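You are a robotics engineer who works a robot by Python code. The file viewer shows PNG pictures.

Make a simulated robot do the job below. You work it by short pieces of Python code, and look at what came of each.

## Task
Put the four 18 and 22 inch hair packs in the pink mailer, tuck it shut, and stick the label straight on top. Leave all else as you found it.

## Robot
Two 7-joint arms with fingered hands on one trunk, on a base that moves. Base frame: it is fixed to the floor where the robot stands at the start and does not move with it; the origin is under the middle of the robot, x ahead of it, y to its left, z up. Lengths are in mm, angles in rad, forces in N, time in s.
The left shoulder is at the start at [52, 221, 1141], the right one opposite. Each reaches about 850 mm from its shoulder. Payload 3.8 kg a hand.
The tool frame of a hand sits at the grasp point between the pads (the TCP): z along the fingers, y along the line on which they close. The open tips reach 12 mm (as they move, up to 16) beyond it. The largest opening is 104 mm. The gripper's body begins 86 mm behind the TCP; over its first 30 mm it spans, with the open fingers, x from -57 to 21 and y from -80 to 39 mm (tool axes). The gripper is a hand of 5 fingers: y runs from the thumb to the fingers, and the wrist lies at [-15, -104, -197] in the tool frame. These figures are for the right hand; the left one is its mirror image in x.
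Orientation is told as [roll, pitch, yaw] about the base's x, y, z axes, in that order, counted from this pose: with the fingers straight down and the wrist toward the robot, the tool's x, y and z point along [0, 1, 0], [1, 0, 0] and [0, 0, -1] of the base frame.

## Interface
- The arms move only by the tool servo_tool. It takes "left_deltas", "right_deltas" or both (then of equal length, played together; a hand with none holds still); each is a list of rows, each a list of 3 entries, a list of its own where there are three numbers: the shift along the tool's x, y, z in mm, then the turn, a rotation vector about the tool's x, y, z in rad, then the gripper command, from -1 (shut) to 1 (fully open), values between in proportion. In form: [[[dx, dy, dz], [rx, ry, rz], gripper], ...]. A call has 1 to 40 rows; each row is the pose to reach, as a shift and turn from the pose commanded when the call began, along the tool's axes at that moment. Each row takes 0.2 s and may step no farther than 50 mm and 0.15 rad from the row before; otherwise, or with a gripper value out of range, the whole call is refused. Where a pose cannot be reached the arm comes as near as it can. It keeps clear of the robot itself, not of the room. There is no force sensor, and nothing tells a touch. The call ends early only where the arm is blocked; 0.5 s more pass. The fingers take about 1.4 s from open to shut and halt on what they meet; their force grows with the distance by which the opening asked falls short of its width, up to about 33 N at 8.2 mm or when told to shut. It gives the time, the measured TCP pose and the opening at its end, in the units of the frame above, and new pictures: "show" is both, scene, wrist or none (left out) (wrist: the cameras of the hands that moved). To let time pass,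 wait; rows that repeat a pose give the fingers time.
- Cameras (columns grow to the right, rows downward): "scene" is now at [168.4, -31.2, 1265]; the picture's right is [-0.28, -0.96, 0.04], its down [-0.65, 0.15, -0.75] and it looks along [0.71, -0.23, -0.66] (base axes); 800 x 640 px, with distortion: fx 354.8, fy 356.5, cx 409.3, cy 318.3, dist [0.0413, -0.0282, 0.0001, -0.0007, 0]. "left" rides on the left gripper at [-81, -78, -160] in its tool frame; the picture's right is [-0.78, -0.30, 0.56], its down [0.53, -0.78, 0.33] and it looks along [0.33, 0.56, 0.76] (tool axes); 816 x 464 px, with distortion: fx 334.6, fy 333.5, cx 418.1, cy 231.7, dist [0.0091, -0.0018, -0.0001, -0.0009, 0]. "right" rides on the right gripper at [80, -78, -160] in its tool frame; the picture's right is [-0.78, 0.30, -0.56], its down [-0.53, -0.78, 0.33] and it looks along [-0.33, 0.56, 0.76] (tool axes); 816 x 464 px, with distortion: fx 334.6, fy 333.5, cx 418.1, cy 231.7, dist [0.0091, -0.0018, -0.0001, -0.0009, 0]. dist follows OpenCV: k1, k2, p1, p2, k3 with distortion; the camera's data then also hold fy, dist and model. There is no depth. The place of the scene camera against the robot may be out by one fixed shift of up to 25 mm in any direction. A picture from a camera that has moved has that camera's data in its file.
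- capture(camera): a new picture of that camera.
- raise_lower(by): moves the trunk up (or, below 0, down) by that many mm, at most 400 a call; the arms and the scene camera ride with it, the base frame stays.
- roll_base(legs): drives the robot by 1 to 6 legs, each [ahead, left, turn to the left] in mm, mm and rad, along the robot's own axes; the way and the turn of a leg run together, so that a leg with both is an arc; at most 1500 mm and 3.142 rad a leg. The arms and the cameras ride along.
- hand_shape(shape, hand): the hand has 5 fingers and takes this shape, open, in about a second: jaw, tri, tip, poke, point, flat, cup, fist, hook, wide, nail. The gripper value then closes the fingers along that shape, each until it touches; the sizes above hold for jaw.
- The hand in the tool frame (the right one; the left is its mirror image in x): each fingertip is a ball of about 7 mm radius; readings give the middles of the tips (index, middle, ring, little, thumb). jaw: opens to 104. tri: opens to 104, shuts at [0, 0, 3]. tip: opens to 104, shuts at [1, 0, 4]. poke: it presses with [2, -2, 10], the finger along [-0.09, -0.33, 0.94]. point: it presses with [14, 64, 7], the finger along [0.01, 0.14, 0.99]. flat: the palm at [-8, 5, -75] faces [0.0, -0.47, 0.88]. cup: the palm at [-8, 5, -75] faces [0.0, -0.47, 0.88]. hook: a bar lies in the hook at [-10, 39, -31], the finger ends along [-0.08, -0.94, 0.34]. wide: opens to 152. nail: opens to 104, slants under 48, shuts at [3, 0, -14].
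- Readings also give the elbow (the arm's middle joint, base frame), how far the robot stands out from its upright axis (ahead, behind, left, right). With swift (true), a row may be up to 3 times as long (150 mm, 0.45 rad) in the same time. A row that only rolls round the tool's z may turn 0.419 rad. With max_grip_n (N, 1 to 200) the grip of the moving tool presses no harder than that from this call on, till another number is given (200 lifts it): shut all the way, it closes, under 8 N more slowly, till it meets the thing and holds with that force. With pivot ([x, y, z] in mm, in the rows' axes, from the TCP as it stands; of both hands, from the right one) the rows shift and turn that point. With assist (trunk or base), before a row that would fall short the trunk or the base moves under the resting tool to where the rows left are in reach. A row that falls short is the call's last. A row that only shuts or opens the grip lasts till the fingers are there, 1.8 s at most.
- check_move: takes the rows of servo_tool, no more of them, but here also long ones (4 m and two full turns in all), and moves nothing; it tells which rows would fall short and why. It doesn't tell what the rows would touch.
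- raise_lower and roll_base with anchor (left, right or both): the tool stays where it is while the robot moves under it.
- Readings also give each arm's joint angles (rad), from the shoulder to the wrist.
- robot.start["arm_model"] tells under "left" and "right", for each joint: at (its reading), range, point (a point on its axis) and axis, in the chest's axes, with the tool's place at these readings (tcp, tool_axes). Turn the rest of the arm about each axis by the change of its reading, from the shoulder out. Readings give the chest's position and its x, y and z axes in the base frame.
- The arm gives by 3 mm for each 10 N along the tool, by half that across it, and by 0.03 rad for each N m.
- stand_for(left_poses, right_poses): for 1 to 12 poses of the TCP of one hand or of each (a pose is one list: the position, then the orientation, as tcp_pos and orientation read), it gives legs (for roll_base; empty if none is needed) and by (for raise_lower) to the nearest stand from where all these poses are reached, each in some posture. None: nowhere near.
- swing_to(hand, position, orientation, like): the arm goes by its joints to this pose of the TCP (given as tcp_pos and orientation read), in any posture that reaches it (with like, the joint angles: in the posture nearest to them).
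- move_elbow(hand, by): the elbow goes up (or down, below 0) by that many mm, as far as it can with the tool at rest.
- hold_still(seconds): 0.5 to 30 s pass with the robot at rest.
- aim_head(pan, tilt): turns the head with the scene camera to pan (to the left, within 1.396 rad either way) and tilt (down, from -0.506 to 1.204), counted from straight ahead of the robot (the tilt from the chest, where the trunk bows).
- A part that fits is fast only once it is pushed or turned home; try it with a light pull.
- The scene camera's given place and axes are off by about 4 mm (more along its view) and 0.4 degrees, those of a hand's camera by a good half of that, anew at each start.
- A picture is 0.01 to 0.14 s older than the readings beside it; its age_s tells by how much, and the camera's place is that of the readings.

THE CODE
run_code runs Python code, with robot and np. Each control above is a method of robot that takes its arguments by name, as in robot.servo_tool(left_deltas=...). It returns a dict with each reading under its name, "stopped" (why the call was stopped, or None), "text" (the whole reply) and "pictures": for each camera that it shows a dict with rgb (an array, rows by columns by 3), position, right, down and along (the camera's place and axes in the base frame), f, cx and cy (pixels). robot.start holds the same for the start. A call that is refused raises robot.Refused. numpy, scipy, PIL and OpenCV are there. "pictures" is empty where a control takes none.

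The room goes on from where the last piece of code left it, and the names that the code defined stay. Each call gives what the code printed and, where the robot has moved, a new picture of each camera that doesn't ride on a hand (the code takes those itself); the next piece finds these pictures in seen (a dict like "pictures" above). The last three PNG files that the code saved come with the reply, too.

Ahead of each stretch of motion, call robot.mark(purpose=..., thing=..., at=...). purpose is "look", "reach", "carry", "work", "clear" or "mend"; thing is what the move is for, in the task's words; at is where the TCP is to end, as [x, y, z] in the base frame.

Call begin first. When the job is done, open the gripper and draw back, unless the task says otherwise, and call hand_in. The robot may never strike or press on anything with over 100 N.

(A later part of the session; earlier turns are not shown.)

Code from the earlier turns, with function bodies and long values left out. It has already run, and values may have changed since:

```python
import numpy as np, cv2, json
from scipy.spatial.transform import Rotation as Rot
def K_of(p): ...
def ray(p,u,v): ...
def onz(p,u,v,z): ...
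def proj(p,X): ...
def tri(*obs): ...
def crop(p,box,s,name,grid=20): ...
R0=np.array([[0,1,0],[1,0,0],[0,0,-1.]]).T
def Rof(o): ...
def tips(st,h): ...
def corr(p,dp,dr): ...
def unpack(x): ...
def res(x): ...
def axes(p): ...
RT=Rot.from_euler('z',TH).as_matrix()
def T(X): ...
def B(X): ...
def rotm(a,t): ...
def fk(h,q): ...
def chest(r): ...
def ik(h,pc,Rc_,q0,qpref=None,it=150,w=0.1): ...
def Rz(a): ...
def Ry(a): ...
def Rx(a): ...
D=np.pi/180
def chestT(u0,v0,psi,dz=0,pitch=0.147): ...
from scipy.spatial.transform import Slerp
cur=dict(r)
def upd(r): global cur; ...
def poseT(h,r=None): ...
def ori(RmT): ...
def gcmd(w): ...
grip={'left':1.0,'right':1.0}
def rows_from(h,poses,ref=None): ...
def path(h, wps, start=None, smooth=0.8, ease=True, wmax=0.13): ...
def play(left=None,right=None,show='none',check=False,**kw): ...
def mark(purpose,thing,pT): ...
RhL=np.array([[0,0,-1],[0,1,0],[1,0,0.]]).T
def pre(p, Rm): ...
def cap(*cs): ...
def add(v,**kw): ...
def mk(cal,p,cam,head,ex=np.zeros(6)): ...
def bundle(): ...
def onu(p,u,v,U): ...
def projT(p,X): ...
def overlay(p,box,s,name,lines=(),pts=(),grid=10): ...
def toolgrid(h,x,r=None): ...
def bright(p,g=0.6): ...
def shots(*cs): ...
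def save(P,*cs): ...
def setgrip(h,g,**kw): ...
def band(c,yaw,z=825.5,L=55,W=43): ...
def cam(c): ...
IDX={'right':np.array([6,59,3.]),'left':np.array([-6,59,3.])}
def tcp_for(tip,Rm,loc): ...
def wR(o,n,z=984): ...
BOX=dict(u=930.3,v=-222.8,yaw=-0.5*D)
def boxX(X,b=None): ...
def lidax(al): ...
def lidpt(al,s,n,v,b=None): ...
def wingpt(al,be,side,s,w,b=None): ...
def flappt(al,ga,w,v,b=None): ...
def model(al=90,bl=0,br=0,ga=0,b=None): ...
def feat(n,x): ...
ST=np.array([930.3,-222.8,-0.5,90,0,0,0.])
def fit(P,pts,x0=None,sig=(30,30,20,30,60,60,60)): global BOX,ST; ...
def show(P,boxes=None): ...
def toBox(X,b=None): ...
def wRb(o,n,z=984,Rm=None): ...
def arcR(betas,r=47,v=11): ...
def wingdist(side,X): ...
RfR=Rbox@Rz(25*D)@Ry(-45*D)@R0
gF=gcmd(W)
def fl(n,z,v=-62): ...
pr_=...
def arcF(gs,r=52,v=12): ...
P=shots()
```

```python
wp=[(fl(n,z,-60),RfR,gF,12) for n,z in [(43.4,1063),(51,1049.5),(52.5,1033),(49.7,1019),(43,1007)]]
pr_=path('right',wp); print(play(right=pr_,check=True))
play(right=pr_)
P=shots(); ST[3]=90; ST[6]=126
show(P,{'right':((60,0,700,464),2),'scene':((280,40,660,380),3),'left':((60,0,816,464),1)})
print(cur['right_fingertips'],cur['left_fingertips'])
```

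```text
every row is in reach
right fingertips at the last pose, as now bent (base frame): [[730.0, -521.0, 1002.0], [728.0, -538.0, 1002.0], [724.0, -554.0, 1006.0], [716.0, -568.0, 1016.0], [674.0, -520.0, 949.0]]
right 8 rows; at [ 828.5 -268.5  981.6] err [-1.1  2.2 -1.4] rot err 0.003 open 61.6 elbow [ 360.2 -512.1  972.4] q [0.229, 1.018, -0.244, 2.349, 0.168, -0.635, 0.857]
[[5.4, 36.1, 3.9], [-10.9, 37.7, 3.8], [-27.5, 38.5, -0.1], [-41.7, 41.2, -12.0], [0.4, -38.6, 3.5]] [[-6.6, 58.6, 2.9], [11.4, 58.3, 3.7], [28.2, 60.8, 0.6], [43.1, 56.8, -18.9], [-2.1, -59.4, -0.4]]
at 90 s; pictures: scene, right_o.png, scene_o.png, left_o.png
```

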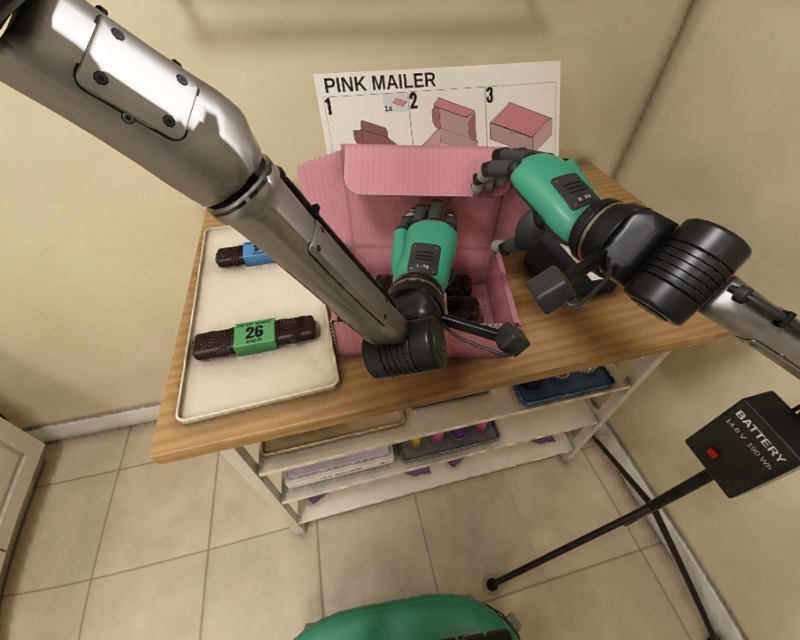

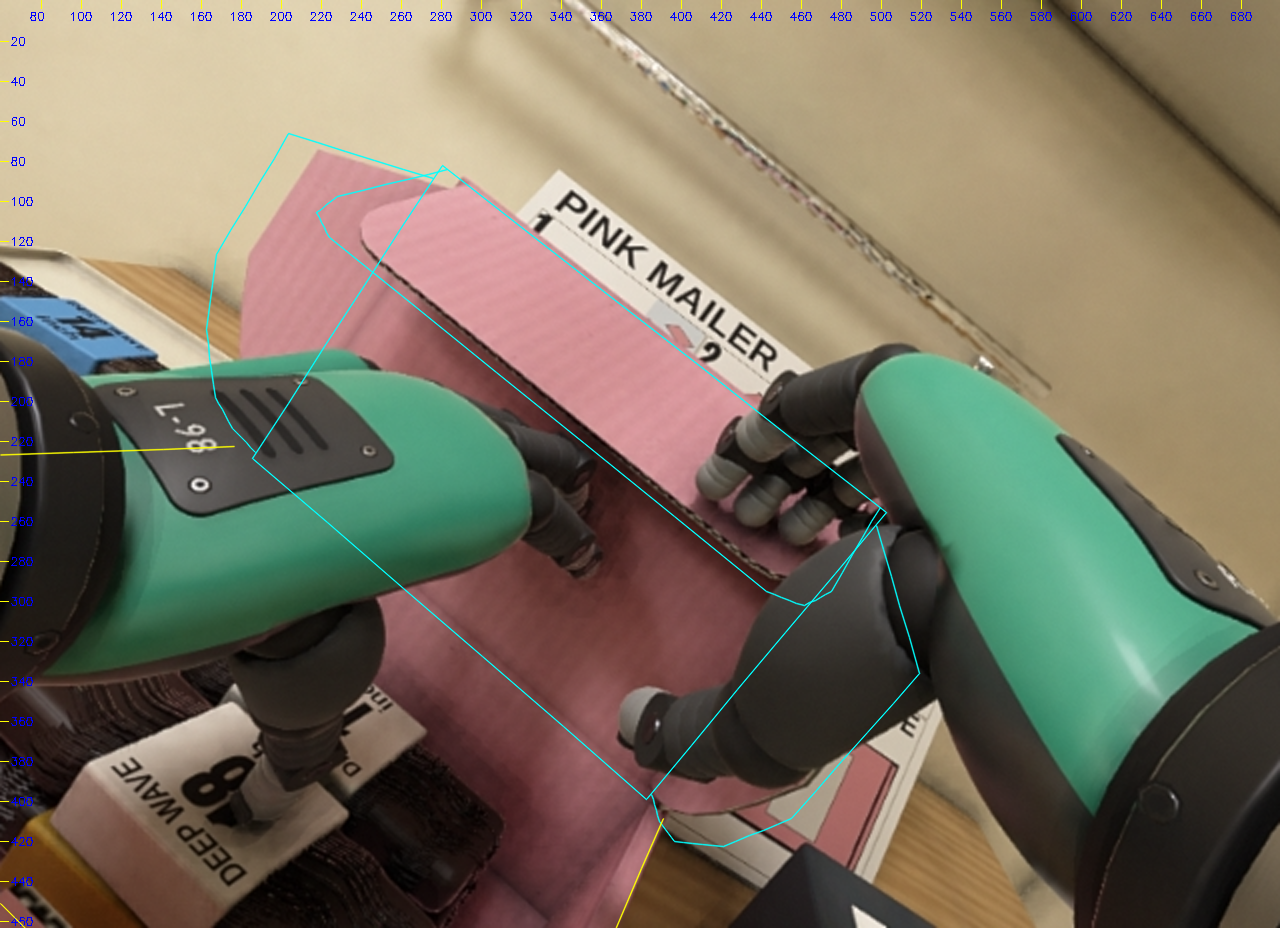

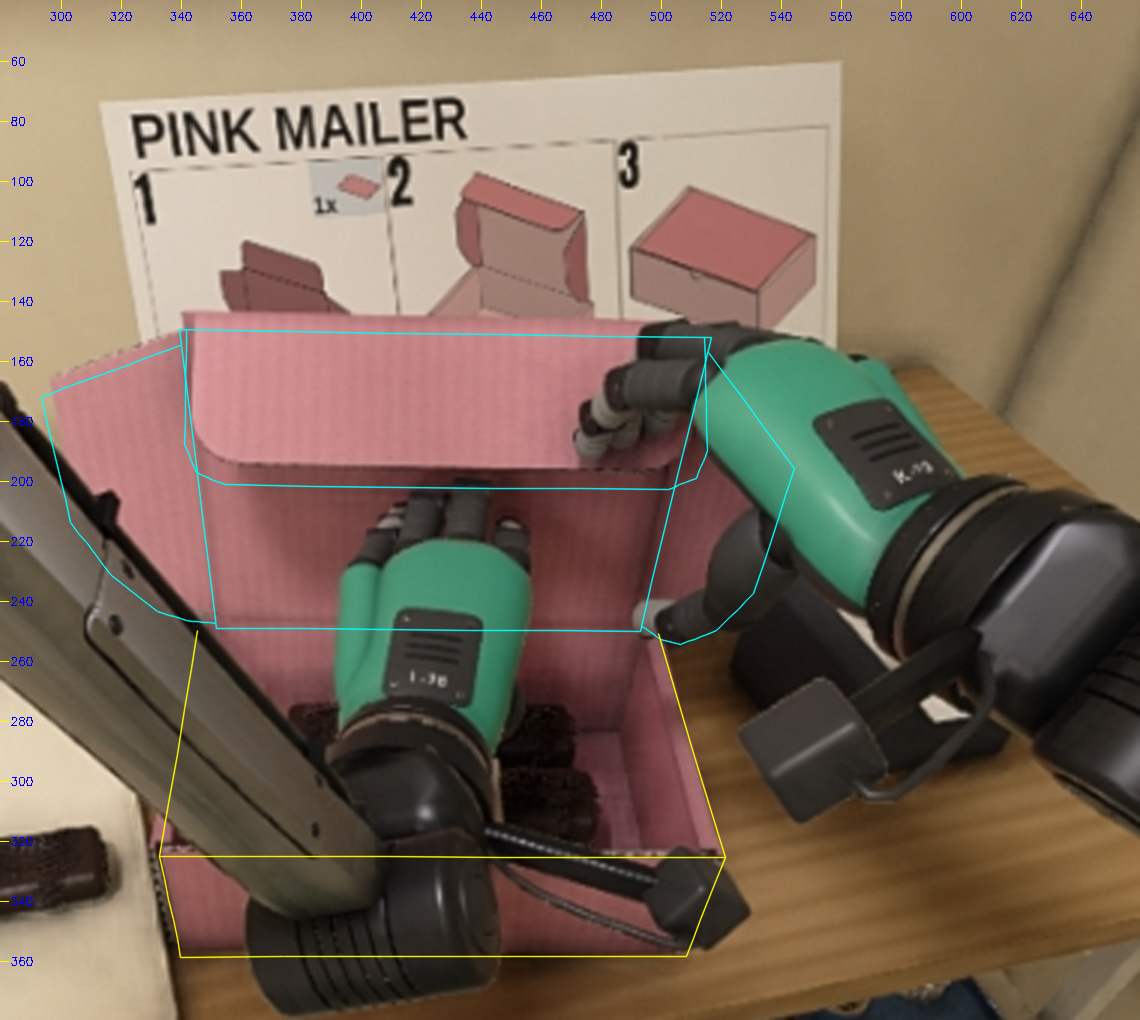

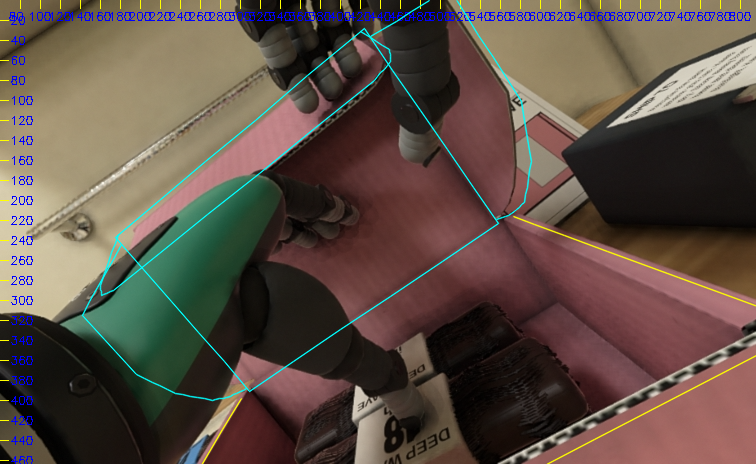

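```python
ST[3]=96; ST[6]=128
fit(P,[('scene','FLb',338,355.5),('scene','FLt',331.5,322),('scene','FRt',519,323.5),('scene','lidL',340.5,144.5),('scene','wL',295.5,167),
 ('right','lidL',291,89),('right','wL',218.5,75),('left','hR',554,218),('left','hL',305,390)],sig=(5,5,2,30,60,1,1))
Rbox=Rz(BOX['yaw']); bx=Rbox@[1,0,0]; by=Rbox@[0,1,0]
RwL=Rbox@Ry(2*D)@Rz(-62*D)@RhL
def wLb(o,n,z=984,Rm=None): return tcp_for(boxX([-n,113.3+o,z]),RwL if Rm is None else Rm,IDX['left'])
locRo=np.array([[6,59,3],[-11,59,4],[-28,60,0],[-43,57,-19],[0,-60,2.]]); locLo=locRo*[-1,1,1]
RbrR=Rbox@Rz(12*D)@Ry(-47*D)@R0
pbrR=tcp_for(boxX([-90,-4,857.5]),RbrR,locRo[4]); print(toBox(pbrR+locRo@RbrR.T))
pL0,RL0=poseT('left')
def mid(Ra,Rb,t): return Slerp([0,1],Rot.from_matrix([Ra,Rb]))(t).as_matrix()
pl=path('left',[(pL0-12*bx+[0,0,30],RL0,1,16),(boxX([-105,30,965]),mid(RL0,RwL,.15),1,30),(boxX([-125,120,985]),mid(RL0,RwL,.65),1,40),(wLb(92,50,986),RwL,1,36),(wLb(92,-38),RwL,1,32),(wLb(50,-42),RwL,1,18)])
def simarm(h,poses,q=None,every=3):
    cp,cR=chest(cur); q=np.array(cur[h+'_joint angles'] if q is None else q)
    for i,(p,Rm,g) in enumerate(poses):
        q,ep,er,pts=ik(h,cR.T@(B(p)-cp),cR.T@RT@Rm,q,it=30)
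        if i%every==0 or i==len(poses)-1: print(i,q.round(2).tolist(),round(ep,1),'elbow',T(cp+cR@pts[3]).round(),'wrist',T(cp+cR@pts[5]).round())
    return q
simarm('left',pl)
print(len(pl),play(left=pl,check=True))
for p,Rm_,g in pl[::2]: print(toBox(p+locLo@Rm_.T)[[0,3,4]].round().tolist())
```

```text
u,v,yaw,lid,wingL,wingR,flap [ 916.2 -209.5  -13.6   95.9   -1.1   62.   128. ]
res [[0.3, 1.4], [0.8, 1.1], [-0.6, -0.0], [-1.1, -0.7], [-0.7, -1.3], [-0.7, 0.5], [-0.0, -0.2], [0.5, 5.4], [2.9, -0.9]]
[[-11.1  18.9 943.8]
 [ -6.9   2.4 943.2]
 [ -5.6 -14.7 946.6]
 [-18.  -32.7 957.4]
 [-90.   -4.  857.5]]
0 [2.27, -0.31, -2.54, 1.8, -2.83, 1.25, -0.44] 4.8 elbow [ 628.   44. 1248.] wrist [ 662. -123.  966.]
3 [2.46, -0.26, -2.54, 2.01, -2.83, 1.24, -0.26] 1.9 elbow [ 606.   62. 1298.] wrist [ 646.  -85. 1006.]
6 [2.67, -0.25, -2.54, 2.25, -2.83, 1.21, 0.35] 51.4 elbow [ 567.   67. 1340.] wrist [ 611.  -44. 1033.]
9 [2.8, -0.37, -2.54, 2.38, -2.83, 1.25, 1.13] 102.1 elbow [ 529.   39. 1351.] wrist [ 581.  -21. 1032.]
12 [2.79, -0.37, -2.54, 2.44, -2.83, 1.39, 1.78] 134.3 elbow [ 531.   39. 1350.] wrist [ 567.   -7. 1026.]
15 [2.71, -0.37, -2.54, 2.41, -2.83, 1.5, 2.31] 168.9 elbow [ 548.   37. 1337.] wrist [ 565.  -13. 1012.]
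18 [2.61, -0.37, -2.54, 2.2, -2.83, 1.27, 2.22] 209.8 elbow [ 568.   35. 1319.] wrist [ 600.  -58. 1004.]
21 [2.56, -0.37, -2.54, 2.11, -2.83, 1.21, 2.08] 189.8 elbow [ 577.   34. 1310.] wrist [ 614.  -76. 1002.]
22 left hand would fall short: row 5, 6, 7, 8, 9, 10, 11, 12, 13, 14, 15, 16, 17, 18, 19, 20, 21, 22 (row 5: joint 3, 5 at its end (1 is at the shoulder); short by 19.0 mm and 0.07 rad; another posture of the arm reaches the last pose; with assist the robot looks for a place from which the rows are in reach)
left fingertips at the last pose, as now bent (base frame): [[924.0, -376.0, 980.0], [925.0, -377.0, 963.0], [926.0, -373.0, 946.0], [924.0, -354.0, 931.0], [808.0, -365.0, 978.0]]
[[-15.0, -38.0, 946.0], [-24.0, 13.0, 960.0], [-95.0, -18.0, 860.0]]
[[-29.0, -31.0, 973.0], [-37.0, 21.0, 986.0], [-109.0, -12.0, 887.0]]
[[-55.0, 14.0, 999.0], [-62.0, 67.0, 1003.0], [-139.0, 19.0, 915.0]]
[[-65.0, 55.0, 1008.0], [-71.0, 108.0, 1001.0], [-154.0, 43.0, 931.0]]
[[-69.0, 92.0, 1010.0], [-75.0, 142.0, 990.0], [-163.0, 63.0, 944.0]]
[[-73.0, 128.0, 1010.0], [-81.0, 171.0, 979.0], [-172.0, 86.0, 958.0]]
[[-66.0, 161.0, 1002.0], [-76.0, 195.0, 963.0], [-169.0, 110.0, 970.0]]
[[-55.0, 191.0, 992.0], [-68.0, 215.0, 945.0], [-160.0, 136.0, 979.0]]
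[[-18.0, 205.0, 985.0], [-32.0, 224.0, 937.0], [-124.0, 150.0, 983.0]]
[[34.0, 199.0, 984.0], [21.0, 218.0, 936.0], [-71.0, 144.0, 982.0]]
[[41.0, 169.0, 984.0], [28.0, 188.0, 935.0], [-64.0, 114.0, 982.0]]
at 92 s; pictures: scene
```

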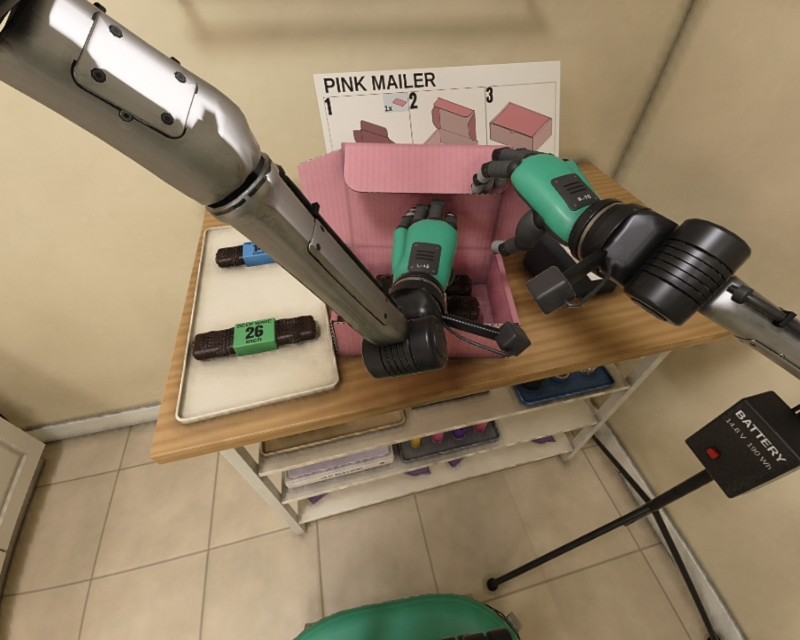

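```python
cp,cR=chest(cur)
def solve(h,p,Rm,q0,pref=None):
    q,ep,er,pts=ik(h,cR.T@(B(p)-cp),cR.T@RT@Rm,q0,pref); return q,ep,er,T(cp+cR@pts[3]),T(cp+cR@pts[5])
def fkT(h,q):
    p,Rm,pts,_=fk(h,q); return T(cp+cR@p),RT.T@cR@Rm,T(cp+pts@cR.T)
for name,p in [('pre',wLb(100,110,1010)),('behind',wLb(50,-42)),('end',wLb(-18,46)),('low',wLb(0,110,930))]:
    for q0 in [[0,0.6,0.2,2.1,1.3,-0.5,1.0],[0.6,0.9,-0.6,2,0.8,-0.3,1.6],[1.5,1.0,-1.4,2,0,0.2,2.4]]:
        q,ep,er,el,wr=solve('left',p,RwL,q0); print(name,p.round(),q.round(2).tolist(),round(ep,1),el.round(),wr.round())
Rout=Rbox@Rz(-10*D)@Ry(-30*D)@R0
pl=path('left',[(pL0-12*bx+[0,0,30],RL0,1,16),(boxX([-110,25,965]),mid(RL0,Rout,.4),1,30),([740,40,1010],Rout,1,40)])
qa=simarm('left',pl); print(play(left=pl,check=True))
pT=wLb(110,130,1020)
qb=solve('left',pT,RwL,[0,0.7,0.2,2.1,1.3,-0.5,1.0])[0]; print(qb.round(2).tolist())
for t in np.linspace(0,1,9):
    p,Rm,pts=fkT('left',qa+(qb-qa)*t); print(round(t,2),p.round(),'cam',(p+Rm@[-81,-78,-160]).round(),'elbow',pts[3].round(),'wrist',pts[5].round())
```

```text
pre [ 801.   12. 1006.] [-0.07, 0.44, -0.01, 2.37, 0.87, -0.56, 1.25] 0.0 [376. 302. 865.] [651. 177. 997.]
pre [ 801.   12. 1006.] [-0.03, 0.82, -0.14, 2.37, 0.49, -0.33, 1.87] 0.0 [406. 385. 924.] [651. 177. 997.]
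pre [ 801.   12. 1006.] [0.03, 1.02, -0.25, 2.37, -0.0, -0.28, 2.49] 0.0 [429. 419. 968.] [651. 177. 997.]
behind [937. -72. 980.] [0.45, 0.27, -0.31, 1.81, 0.76, -0.48, 1.23] 0.0 [508. 232. 865.] [787.  93. 971.]
behind [937. -72. 980.] [0.55, 0.49, -0.52, 1.81, 0.54, -0.34, 1.68] 0.0 [532. 287. 896.] [787.  93. 971.]
behind [937. -72. 980.] [0.71, 0.67, -0.76, 1.81, 0.11, -0.27, 2.32] 0.0 [556. 325. 935.] [787.  93. 971.]
end [ 836. -118.  980.] [0.15, 0.08, -0.34, 2.12, 0.43, -0.57, 1.29] 0.0 [419. 187. 837.] [685.  47. 971.]
end [ 836. -118.  980.] [0.26, 0.33, -0.49, 2.12, 0.19, -0.49, 1.76] 0.0 [456. 252. 853.] [685.  47. 971.]
end [ 836. -118.  980.] [0.47, 0.61, -0.74, 2.12, -0.18, -0.49, 2.41] 0.0 [508. 315. 897.] [685.  47. 971.]
low [778. -85. 926.] [-0.14, 0.18, -0.31, 2.22, 0.61, -0.39, 1.08] 0.0 [341. 226. 845.] [627.  80. 917.]
low [778. -85. 926.] [-0.04, 0.42, -0.43, 2.22, 0.15, -0.3, 1.73] 0.0 [378. 286. 858.] [627.  80. 917.]
low [778. -85. 926.] [0.06, 0.59, -0.56, 2.22, -0.31, -0.32, 2.32] 0.0 [411. 325. 877.] [627.  80. 917.]
0 [2.26, -0.31, -2.54, 1.8, -2.83, 1.25, -0.44] 4.9 elbow [ 628.   44. 1248.] wrist [ 662. -124.  966.]
3 [2.44, -0.21, -2.48, 2.0, -2.8, 1.22, -0.46] 0.0 elbow [ 614.   74. 1296.] wrist [ 645.  -94. 1014.]
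6 [2.69, 0.04, -2.52, 2.35, -2.82, 1.11, -0.46] 0.0 elbow [ 581.  150. 1355.] wrist [ 616.  -12. 1070.]
9 [2.69, 0.95, -2.54, 2.48, -2.83, 1.03, -1.21] 99.0 elbow [ 543.  389. 1265.] wrist [ 643.  106. 1129.]
11 [2.69, 1.57, -2.54, 2.48, -2.66, 1.0, -1.84] 163.5 elbow [ 455.  463. 1130.] wrist [ 652.  199. 1128.]
left hand would fall short: row 9, 10, 11, 12 (row 9: joint 3, 5 at its end (1 is at the shoulder); short by 40.0 mm and 0.035 rad; the last pose is in reach with the trunk moved by 150.0 mm; with assist the robot looks for a place from which the rows are in reach)
left fingertips at the last pose, as now bent (base frame): [[750.0, -238.0, 1031.0], [763.0, -226.0, 1031.0], [773.0, -213.0, 1035.0], [775.0, -193.0, 1050.0], [678.0, -165.0, 975.0]]
[-0.15, 0.51, 0.05, 2.44, 0.91, -0.53, 1.29]
0.0 [ 839.  170. 1010.] cam [ 686.  100. 1109.] elbow [ 455.  463. 1130.] wrist [ 652.  199. 1128.]
0.12 [778.  61. 974.] cam [ 688.   74. 1147.] elbow [ 486.  454. 1150.] wrist [ 654.  172. 1123.]
0.25 [703. -44. 990.] cam [ 714.   60. 1155.] elbow [ 526.  437. 1146.] wrist [ 652.  135. 1114.]
0.38 [ 651. -118. 1049.] cam [ 736.   46. 1112.] elbow [ 561.  417. 1115.] wrist [ 644.   98. 1104.]
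0.5 [ 648. -150. 1116.] cam [ 711.   21. 1045.] elbow [ 577.  395. 1062.] wrist [ 635.   73. 1099.]
0.62 [ 687. -143. 1151.] cam [ 641.   -7. 1018.] elbow [565. 374. 998.] wrist [ 634.   67. 1095.]
0.75 [ 739. -108. 1138.] cam [ 590.   -7. 1062.] elbow [523. 356. 937.] wrist [ 640.   85. 1083.]
0.88 [ 777.  -51. 1087.] cam [ 612.   50. 1118.] elbow [452. 339. 893.] wrist [ 646.  128. 1053.]
1.0 [ 784.   26. 1016.] cam [ 672.  161. 1102.] elbow [361. 324. 878.] wrist [ 634.  192. 1007.]
at 94 s; pictures: scene
```

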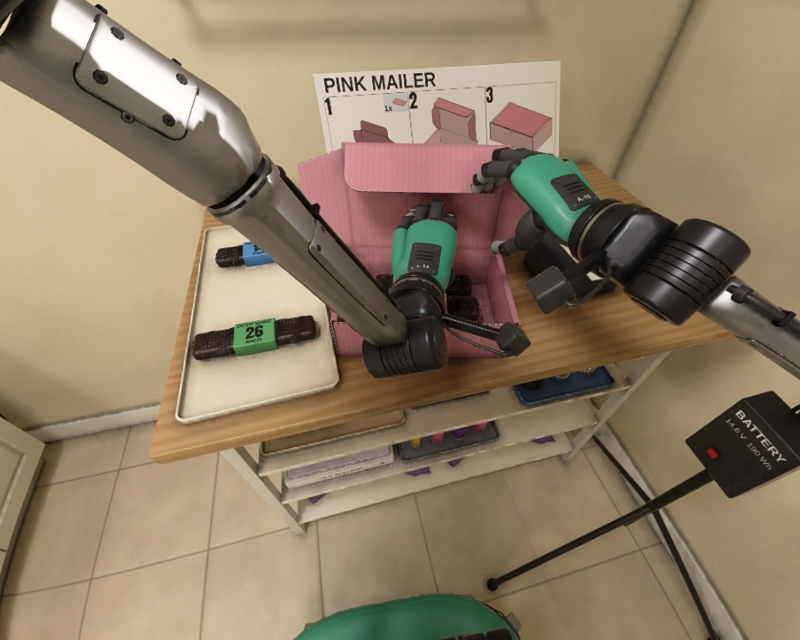

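```python
Rout=Rz(-20*D)@Ry(-10*D)@R0
pl=path('left',[(pL0-12*bx+[0,0,30],RL0,1,16),(boxX([-125,20,950]),mid(RL0,Rout,.7),1,28),([800,-60,975],Rout,1,38),([800,70,1000],Rout,1,40)])
qa=simarm('left',pl); print(len(pl),play(left=pl,check=True))
for p,Rm_,g in pl[::2]: print(toBox(p+np.vstack([locLo,[[0,74,-30],[0,41,-80]]])@Rm_.T)[[0,3,4,5,6]].round().tolist())
pT=wLb(125,110,1010)
qb=solve('left',pT,RwL,[0,0.7,0.1,2.1,1.0,-0.5,1.3])[0]; print(qb.round(2).tolist())
for t in np.linspace(0,1,9):
    p,Rm,pts=fkT('left',qa+(qb-qa)*t); print(round(t,2),p.round(),'cam',(p+Rm@[-81,-78,-160]).round(),'elbow',pts[3].round(),'wrist',pts[5].round())
```

```text
0 [2.26, -0.31, -2.54, 1.8, -2.83, 1.25, -0.44] 5.0 elbow [ 628.   44. 1247.] wrist [ 662. -124.  966.]
3 [2.43, -0.21, -2.46, 1.96, -2.73, 1.14, -0.51] 0.0 elbow [ 614.   72. 1294.] wrist [ 650. -107. 1020.]
6 [2.67, -0.03, -2.42, 2.11, -2.36, 0.76, -0.77] 0.0 elbow [ 579.  127. 1352.] wrist [ 651.  -74. 1102.]
9 [2.81, 0.32, -2.54, 2.24, -2.1, 0.57, -1.23] 2.3 elbow [ 555.  234. 1368.] wrist [ 675.   15. 1154.]
12 [2.8, 0.97, -2.54, 2.37, -2.02, 0.78, -1.85] 0.0 elbow [ 525.  394. 1275.] wrist [ 676.  119. 1174.]
13 [2.81, 1.04, -2.54, 2.37, -2.01, 0.81, -1.92] 0.0 elbow [ 518.  407. 1262.] wrist [ 676.  131. 1176.]
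14 every row is in reach
left fingertips at the last pose, as now bent (base frame): [[824.0, -230.0, 1002.0], [836.0, -218.0, 1001.0], [846.0, -205.0, 1005.0], [851.0, -189.0, 1024.0], [738.0, -153.0, 984.0]]
[[-15.0, -38.0, 946.0], [-24.0, 13.0, 960.0], [-95.0, -18.0, 860.0], [-28.0, -30.0, 980.0], [-86.0, -19.0, 990.0]]
[[-27.0, -36.0, 968.0], [-35.0, 16.0, 982.0], [-109.0, -15.0, 885.0], [-38.0, -27.0, 1002.0], [-96.0, -17.0, 1014.0]]
[[-48.0, -14.0, 971.0], [-54.0, 36.0, 988.0], [-147.0, 7.0, 907.0], [-53.0, -7.0, 1006.0], [-107.0, 1.0, 1031.0]]
[[-71.0, 19.0, 971.0], [-74.0, 69.0, 990.0], [-182.0, 39.0, 930.0], [-68.0, 25.0, 1007.0], [-116.0, 31.0, 1042.0]]
[[-86.0, 85.0, 979.0], [-87.0, 134.0, 1000.0], [-201.0, 104.0, 955.0], [-78.0, 90.0, 1015.0], [-120.0, 95.0, 1057.0]]
[[-102.0, 155.0, 992.0], [-103.0, 204.0, 1013.0], [-218.0, 174.0, 972.0], [-93.0, 160.0, 1027.0], [-134.0, 165.0, 1071.0]]
[[-118.0, 221.0, 1005.0], [-119.0, 270.0, 1026.0], [-234.0, 240.0, 985.0], [-109.0, 226.0, 1040.0], [-150.0, 230.0, 1084.0]]
[-0.1, 0.61, 0.03, 2.35, 0.96, -0.45, 1.3]
0.0 [ 800.   70. 1000.] cam [ 674.   30. 1144.] elbow [ 518.  407. 1262.] wrist [ 676.  131. 1176.]
0.12 [708. -53. 983.] cam [ 683.  -17. 1173.] elbow [ 566.  389. 1235.] wrist [ 669.   87. 1153.]
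0.25 [ 632. -144. 1028.] cam [ 714.  -33. 1167.] elbow [ 604.  372. 1188.] wrist [ 657.   51. 1135.]
0.38 [ 608. -190. 1103.] cam [ 729.  -37. 1114.] elbow [ 624.  358. 1127.] wrist [ 646.   29. 1126.]
0.5 [ 641. -195. 1161.] cam [ 697.  -41. 1054.] elbow [ 621.  348. 1058.] wrist [ 644.   25. 1120.]
0.62 [ 702. -168. 1173.] cam [ 637.  -39. 1041.] elbow [592. 342. 991.] wrist [ 653.   41. 1109.]
0.75 [ 761. -118. 1141.] cam [ 608.  -12. 1080.] elbow [539. 340. 934.] wrist [ 667.   77. 1085.]
0.88 [ 799.  -50. 1080.] cam [ 640.   60. 1116.] elbow [466. 342. 899.] wrist [ 673.  132. 1045.]
1.0 [ 807.   36. 1006.] cam [ 695.  171. 1092.] elbow [381. 346. 891.] wrist [657. 202. 997.]
at 97 s; pictures: scene
```

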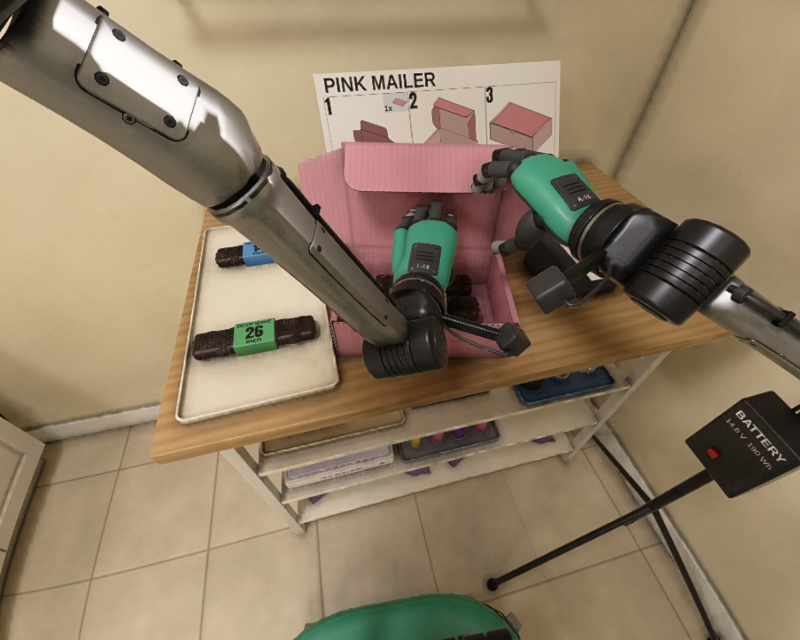

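```python
def evalswing(qa,qb):
    pa=fkT('left',qa)[0]; pb_=fkT('left',qb)[0]; dev=0; minv=1e9; minz=1e9; tz=1e9; L=0; last=pa
    hp=np.vstack([locLo,[[-81,-78,-160],[15,-104,-197]]])
    for t in np.linspace(0,1,17):
        p,Rm,pts=fkT('left',qa+(qb-qa)*t); d=pb_-pa; s=np.clip((p-pa)@d/(d@d),0,1)
        dev=max(dev,np.linalg.norm(p-pa-s*d)); H=p+hp@Rm.T; minv=min(minv,H[:,1].min()); minz=min(minz,H[:,2].min()); tz=min(tz,p[2]); L+=np.linalg.norm(p-last); last=p
    return round(dev),round(minv),round(minz),round(min(pa[2],pb_[2])-tz),round(L)
out=[]
q1=simarm('left',pl[:10],every=99)
for pA in [(800,70,990),(860,110,1000),(800,0,1000),(850,40,1040)]:
  for yawA in [-20,-45,-65]:
    for tiltA in [10,30]:
        RA=Rz(yawA*D)@Ry(-tiltA*D)@R0
        seg=path('left',[(pA,RA,1,40)],start=pl[9]); q=q1.copy(); bad=0
        for p,Rm_,g in seg:
            q,ep,er,pts=ik('left',cR.T@(B(p)-cp),cR.T@RT@Rm_,q,it=20); bad=max(bad,ep)
        if bad>4: continue
        for q0 in [[0,0.6,0.1,2.1,1.0,-0.5,1.3],[0.6,1.2,-0.6,2.3,0,-0.3,2.2]]:
            qb=solve('left',wLb(125,110,1010),RwL,q0)[0]
            out.append((evalswing(q,qb),pA,yawA,tiltA,q.round(2).tolist(),qb.round(2).tolist()))
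for o in sorted(out,key=lambda o:o[0][4])[:12]: print(o)
```

```text
0 [2.26, -0.31, -2.54, 1.8, -2.83, 1.25, -0.44] 5.0 elbow [ 628.   44. 1247.] wrist [ 662. -124.  966.]
9 [2.81, 0.32, -2.54, 2.24, -2.1, 0.57, -1.23] 2.3 elbow [ 555.  234. 1368.] wrist [ 675.   15. 1154.]
((99, -95, 954, 0, 295), (800, 70, 990), -45, 30, [2.61, 1.53, -2.54, 2.38, -2.04, 0.36, -2.68], [-0.05, 1.1, -0.15, 2.35, -0.07, -0.21, 2.63])
((117, -122, 932, 18, 341), (860, 110, 1000), -20, 30, [2.62, 1.35, -2.54, 2.36, -2.66, 0.68, -1.79], [-0.05, 1.1, -0.15, 2.35, -0.07, -0.21, 2.63])
((155, -135, 961, 0, 362), (850, 40, 1040), -45, 30, [2.7, 1.18, -2.54, 2.2, -1.97, 0.24, -2.45], [-0.05, 1.1, -0.15, 2.35, -0.07, -0.21, 2.63])
((157, -158, 961, 6, 386), (800, 0, 1000), -45, 30, [2.61, 1.13, -2.54, 2.39, -2.74, 0.37, -1.69], [-0.05, 1.1, -0.15, 2.35, -0.07, -0.21, 2.63])
((166, -143, 961, 0, 407), (800, 70, 990), -45, 10, [2.74, 1.19, -2.54, 2.25, -1.57, 0.58, -2.79], [-0.05, 1.1, -0.15, 2.35, -0.07, -0.21, 2.63])
((161, -153, 944, 13, 432), (860, 110, 1000), -20, 10, [2.73, 1.08, -2.54, 2.16, -1.9, 0.71, -2.18], [-0.05, 1.1, -0.15, 2.35, -0.07, -0.21, 2.63])
((200, -173, 961, 0, 450), (850, 40, 1040), -45, 10, [2.72, 0.92, -2.46, 2.02, -1.25, 0.53, -2.93], [-0.05, 1.1, -0.15, 2.35, -0.07, -0.21, 2.63])
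((210, -179, 944, 7, 476), (850, 40, 1040), -20, 30, [2.75, 0.97, -2.54, 2.37, -2.6, 0.76, -1.44], [-0.05, 1.1, -0.15, 2.35, -0.07, -0.21, 2.63])
((209, -169, 936, 14, 485), (800, 70, 990), -20, 10, [2.78, 1.04, -2.54, 2.38, -2.05, 0.8, -1.89], [-0.05, 1.1, -0.15, 2.35, -0.07, -0.21, 2.63])
((207, -168, 958, 0, 506), (800, 70, 990), -45, 30, [2.61, 1.53, -2.54, 2.38, -2.04, 0.36, -2.68], [-0.09, 0.58, 0.04, 2.35, 0.98, -0.48, 1.26])
((218, -205, 961, 6, 525), (800, 0, 1000), -45, 10, [2.76, 0.82, -2.54, 2.22, -1.64, 0.41, -2.43], [-0.05, 1.1, -0.15, 2.35, -0.07, -0.21, 2.63])
((246, -209, 961, 0, 552), (850, 40, 1040), -20, 10, [2.84, 0.75, -2.54, 2.14, -1.75, 0.65, -1.98], [-0.05, 1.1, -0.15, 2.35, -0.07, -0.21, 2.63])
at 97 s; pictures: none, as the robot has not moved
```

```python
cam('left'); pL0,RL0=poseT('left')
RA=Rz(-45*D)@Ry(-30*D)@R0
Rm1=Rz(-25*D)@Ry(-22*D)@R0
pl=path('left',[(pL0-12*bx+[0,0,32],RL0,1,16),(boxX([-125,20,950]),mid(RL0,Rm1,.8),1,28),([805,-60,975],mid(Rm1,RA,.3),1,38),([810,75,990],RA,1,40)])
pl=[(pL0,RL0,1)]*6+pl
pr_=path('right',[(fl(47,1025,-60),RfR,gF,14),(fl(45,1050,-60),RfR,gF,14),(fl(36,1080,-62),RfR,gF,16),(fl(75,1095,-75),RfR,gF,25),(fl(115,1070,-100),RfR,1,25)])
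print(len(pl),len(pr_),play(left=pl,right=pr_,check=True))
mark('clear','the front flap of the pink mailer',pr_[-1][0])
play(left=pl,right=pr_)
P=shots(); cp,cR=chest(cur); ST[6]=64
qa=np.array(cur['left_joint angles'])
for q0 in [[0,0.6,0.1,2.1,1.0,-0.5,1.3],[0.2,0.9,-0.2,2.3,0.5,-0.3,1.9],[0.6,1.2,-0.6,2.3,0,-0.3,2.2]]:
    qb=solve('left',wLb(125,110,1010),RwL,q0)[0]; print(qb.round(2).tolist(),evalswing(qa,qb))
show(P,{'right':((60,0,700,464),2),'scene':((280,40,660,380),3)})
```

```text
19 11 right hand would fall short: row 9, 10, 11, 12, 13, 14, 15, 16, 17, 18, 19 (row 9: joint 4 at its end (1 is at the shoulder); short by 11.0 mm and 0.0 rad; the last pose is in reach with the trunk moved by 100.0 mm; with assist the robot looks for a place from which the rows are in reach)
left fingertips at the last pose, as now bent (base frame): [[811.0, -237.0, 1011.0], [827.0, -231.0, 1011.0], [842.0, -222.0, 1015.0], [850.0, -205.0, 1030.0], [772.0, -142.0, 955.0]]
right fingertips at the last pose, as now bent (base frame): [[652.0, -519.0, 1067.0], [650.0, -536.0, 1067.0], [646.0, -552.0, 1071.0], [637.0, -566.0, 1081.0], [596.0, -518.0, 1014.0]]
left 19 rows; at [ 845.6 -212.7  924.7] err [  35.6 -287.7  -65.3] rot err 0.455 open 102.1 elbow [ 634.5   69.6 1263. ] q [2.288, -0.218, -2.482, 1.878, -2.862, 1.262, -0.518]
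right 19 rows; at [ 791.1 -282.1 1060.1] err [38.1  9.5 14.1] rot err 0.012 open 81.0 elbow [ 339.5 -544.6 1047.7] q [0.086, 1.267, 0.108, 2.51, 0.428, -0.709, 0.955]
[-0.1, 0.58, 0.03, 2.34, 0.99, -0.46, 1.25] (448, -345, 772, 112, 1341)
[-0.09, 0.93, -0.08, 2.34, 0.51, -0.23, 1.95] (358, -327, 775, 106, 1042)
[-0.05, 1.09, -0.16, 2.34, -0.07, -0.2, 2.63] (299, -319, 784, 95, 858)
at 101 s; pictures: scene, right_o.png, scene_o.png
```

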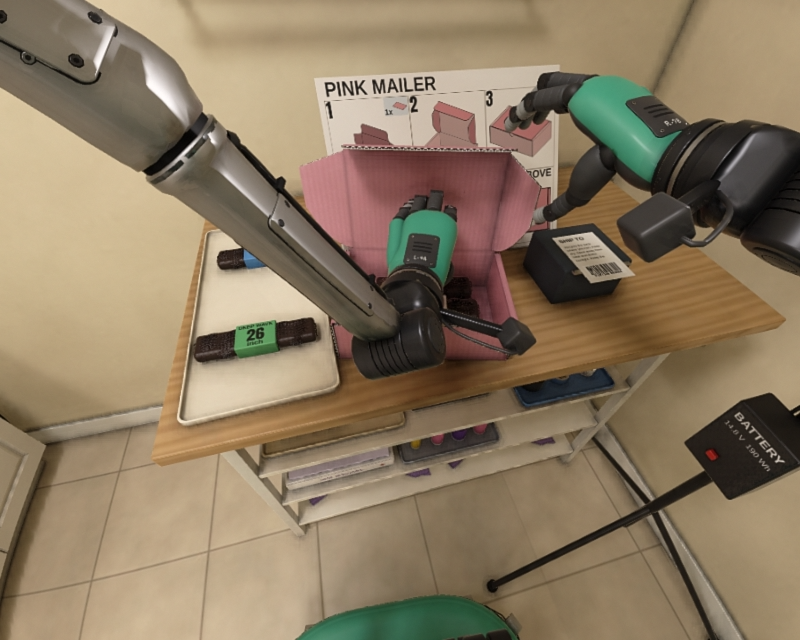

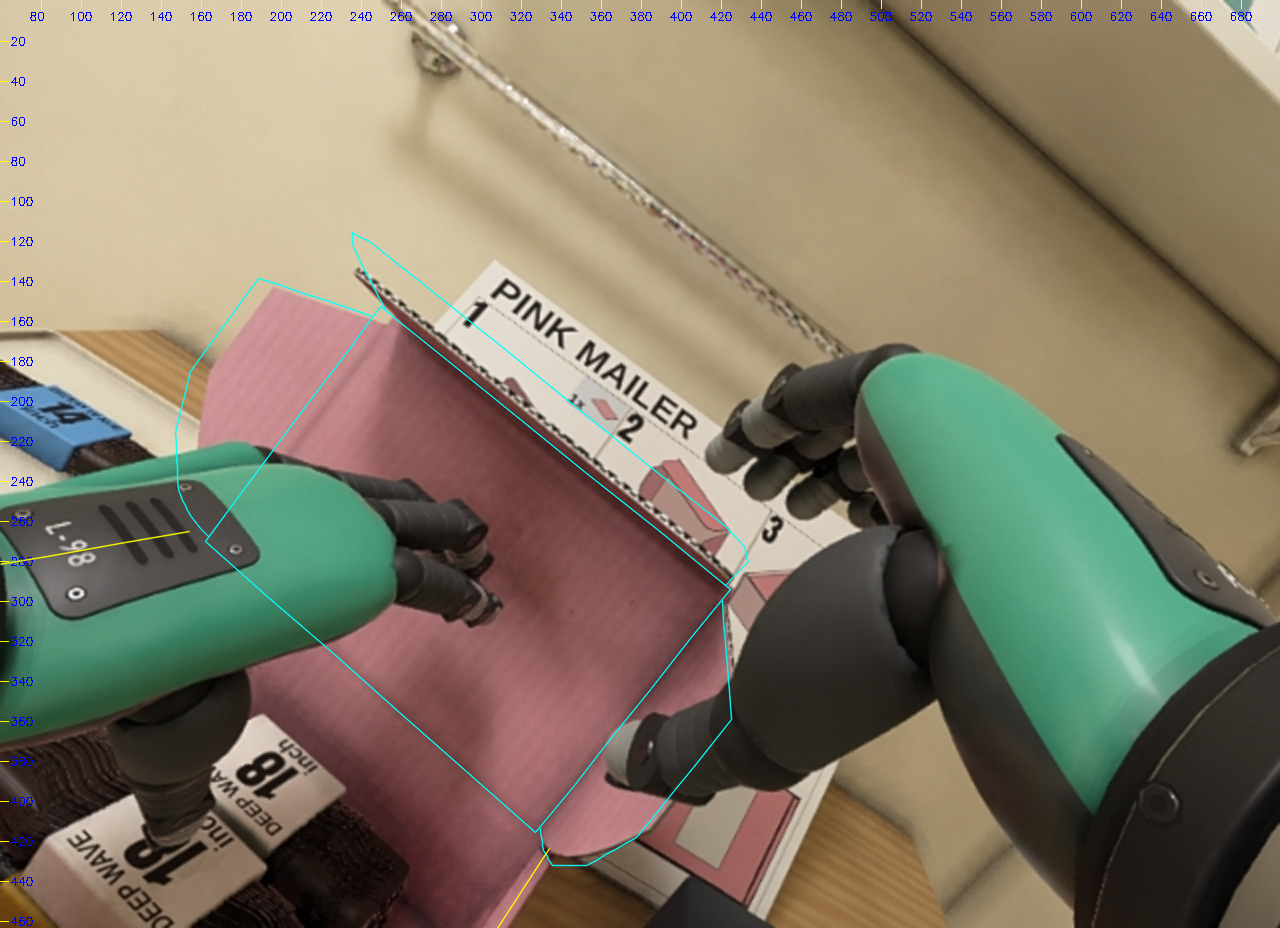

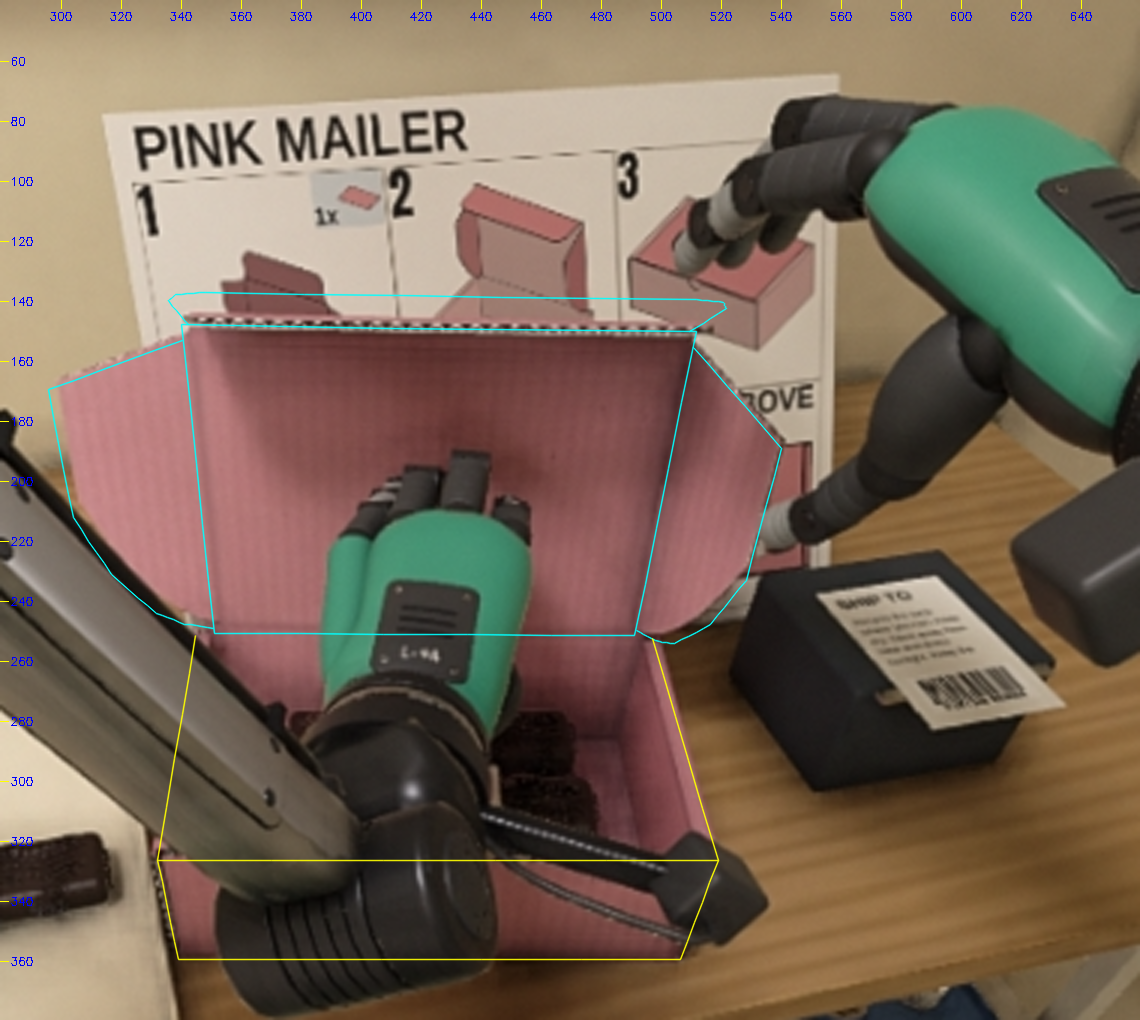

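```python
def go(left=None,right=None,**kw):
    t=play(left=left,right=right,check=True)
    if 'fall short' in t: print('NOT RUN:',t); return None
    return play(left=left,right=right,**kw)
grip['right']=gcmd(81)
ST[6]=73
pl=path('left',[(boxX([-85,5,942]),mid(RL0,Rm1,.35),1,22),(boxX([-125,20,950]),mid(RL0,Rm1,.8),1,28),([805,-60,975],mid(Rm1,RA,.3),1,38),([810,75,990],RA,1,40)])
mark('clear','the pink mailer',[810,75,990])
go(left=pl)
P=shots(); cp,cR=chest(cur)
qa=np.array(cur['left_joint angles'])
for q0 in [[0,0.6,0.1,2.1,1.0,-0.5,1.3],[0.2,0.9,-0.2,2.3,0.5,-0.3,1.9],[0.6,1.2,-0.6,2.3,0,-0.3,2.2]]:
    qb=solve('left',wLb(125,110,1010),RwL,q0)[0]; print(qb.round(2).tolist(),evalswing(qa,qb))
```

```text
left 11 rows; at [809.6  73.9 991.5] err [-0.4 -1.1  1.5] rot err 0.007 open 102.1 elbow [ 463.1  461.8 1133.9] q [2.464, 1.525, -2.382, 2.347, -1.972, 0.346, -2.738]
[-0.09, 0.58, 0.04, 2.35, 0.99, -0.47, 1.26] (201, -161, 960, 0, 500)
[-0.08, 0.94, -0.08, 2.35, 0.51, -0.24, 1.95] (131, -116, 960, 0, 353)
[-0.05, 1.1, -0.15, 2.35, -0.07, -0.2, 2.63] (96, -89, 953, 0, 295)
at 104 s; pictures: scene
```

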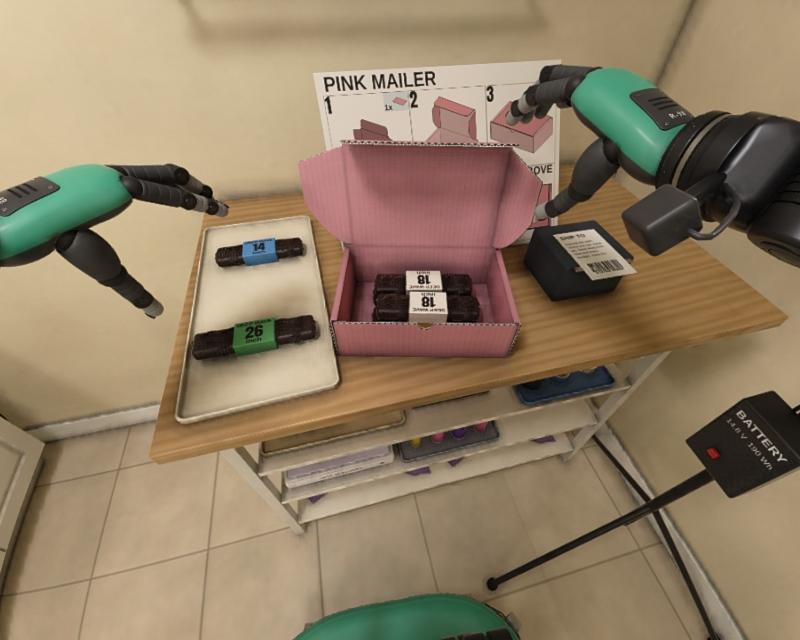

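```python
crop(P['scene'],(290,120,560,370),5,'a.png',10)
pT=wLb(125,110,1010)
mark('reach','the left wing of the pink mailer',pT)
r=upd(robot.swing_to(hand='left',position=B(pT).tolist(),orientation=ori(RwL),like=[-0.08,0.94,-0.08,2.35,0.51,-0.24,1.95]))
P=shots(); print(poseT('left')[0],cur['left_joint angles'],T(cur['left_elbow']),cur['time']); save(P,'left','right')
```

```text
[ 807.4   36.8 1005.4] [-0.051, 1.093, -0.15, 2.351, -0.052, -0.204, 2.613] [417.3 429.8 985.7] 109.5
at 110 s; pictures: scene, a.png, left.png, right.png
```

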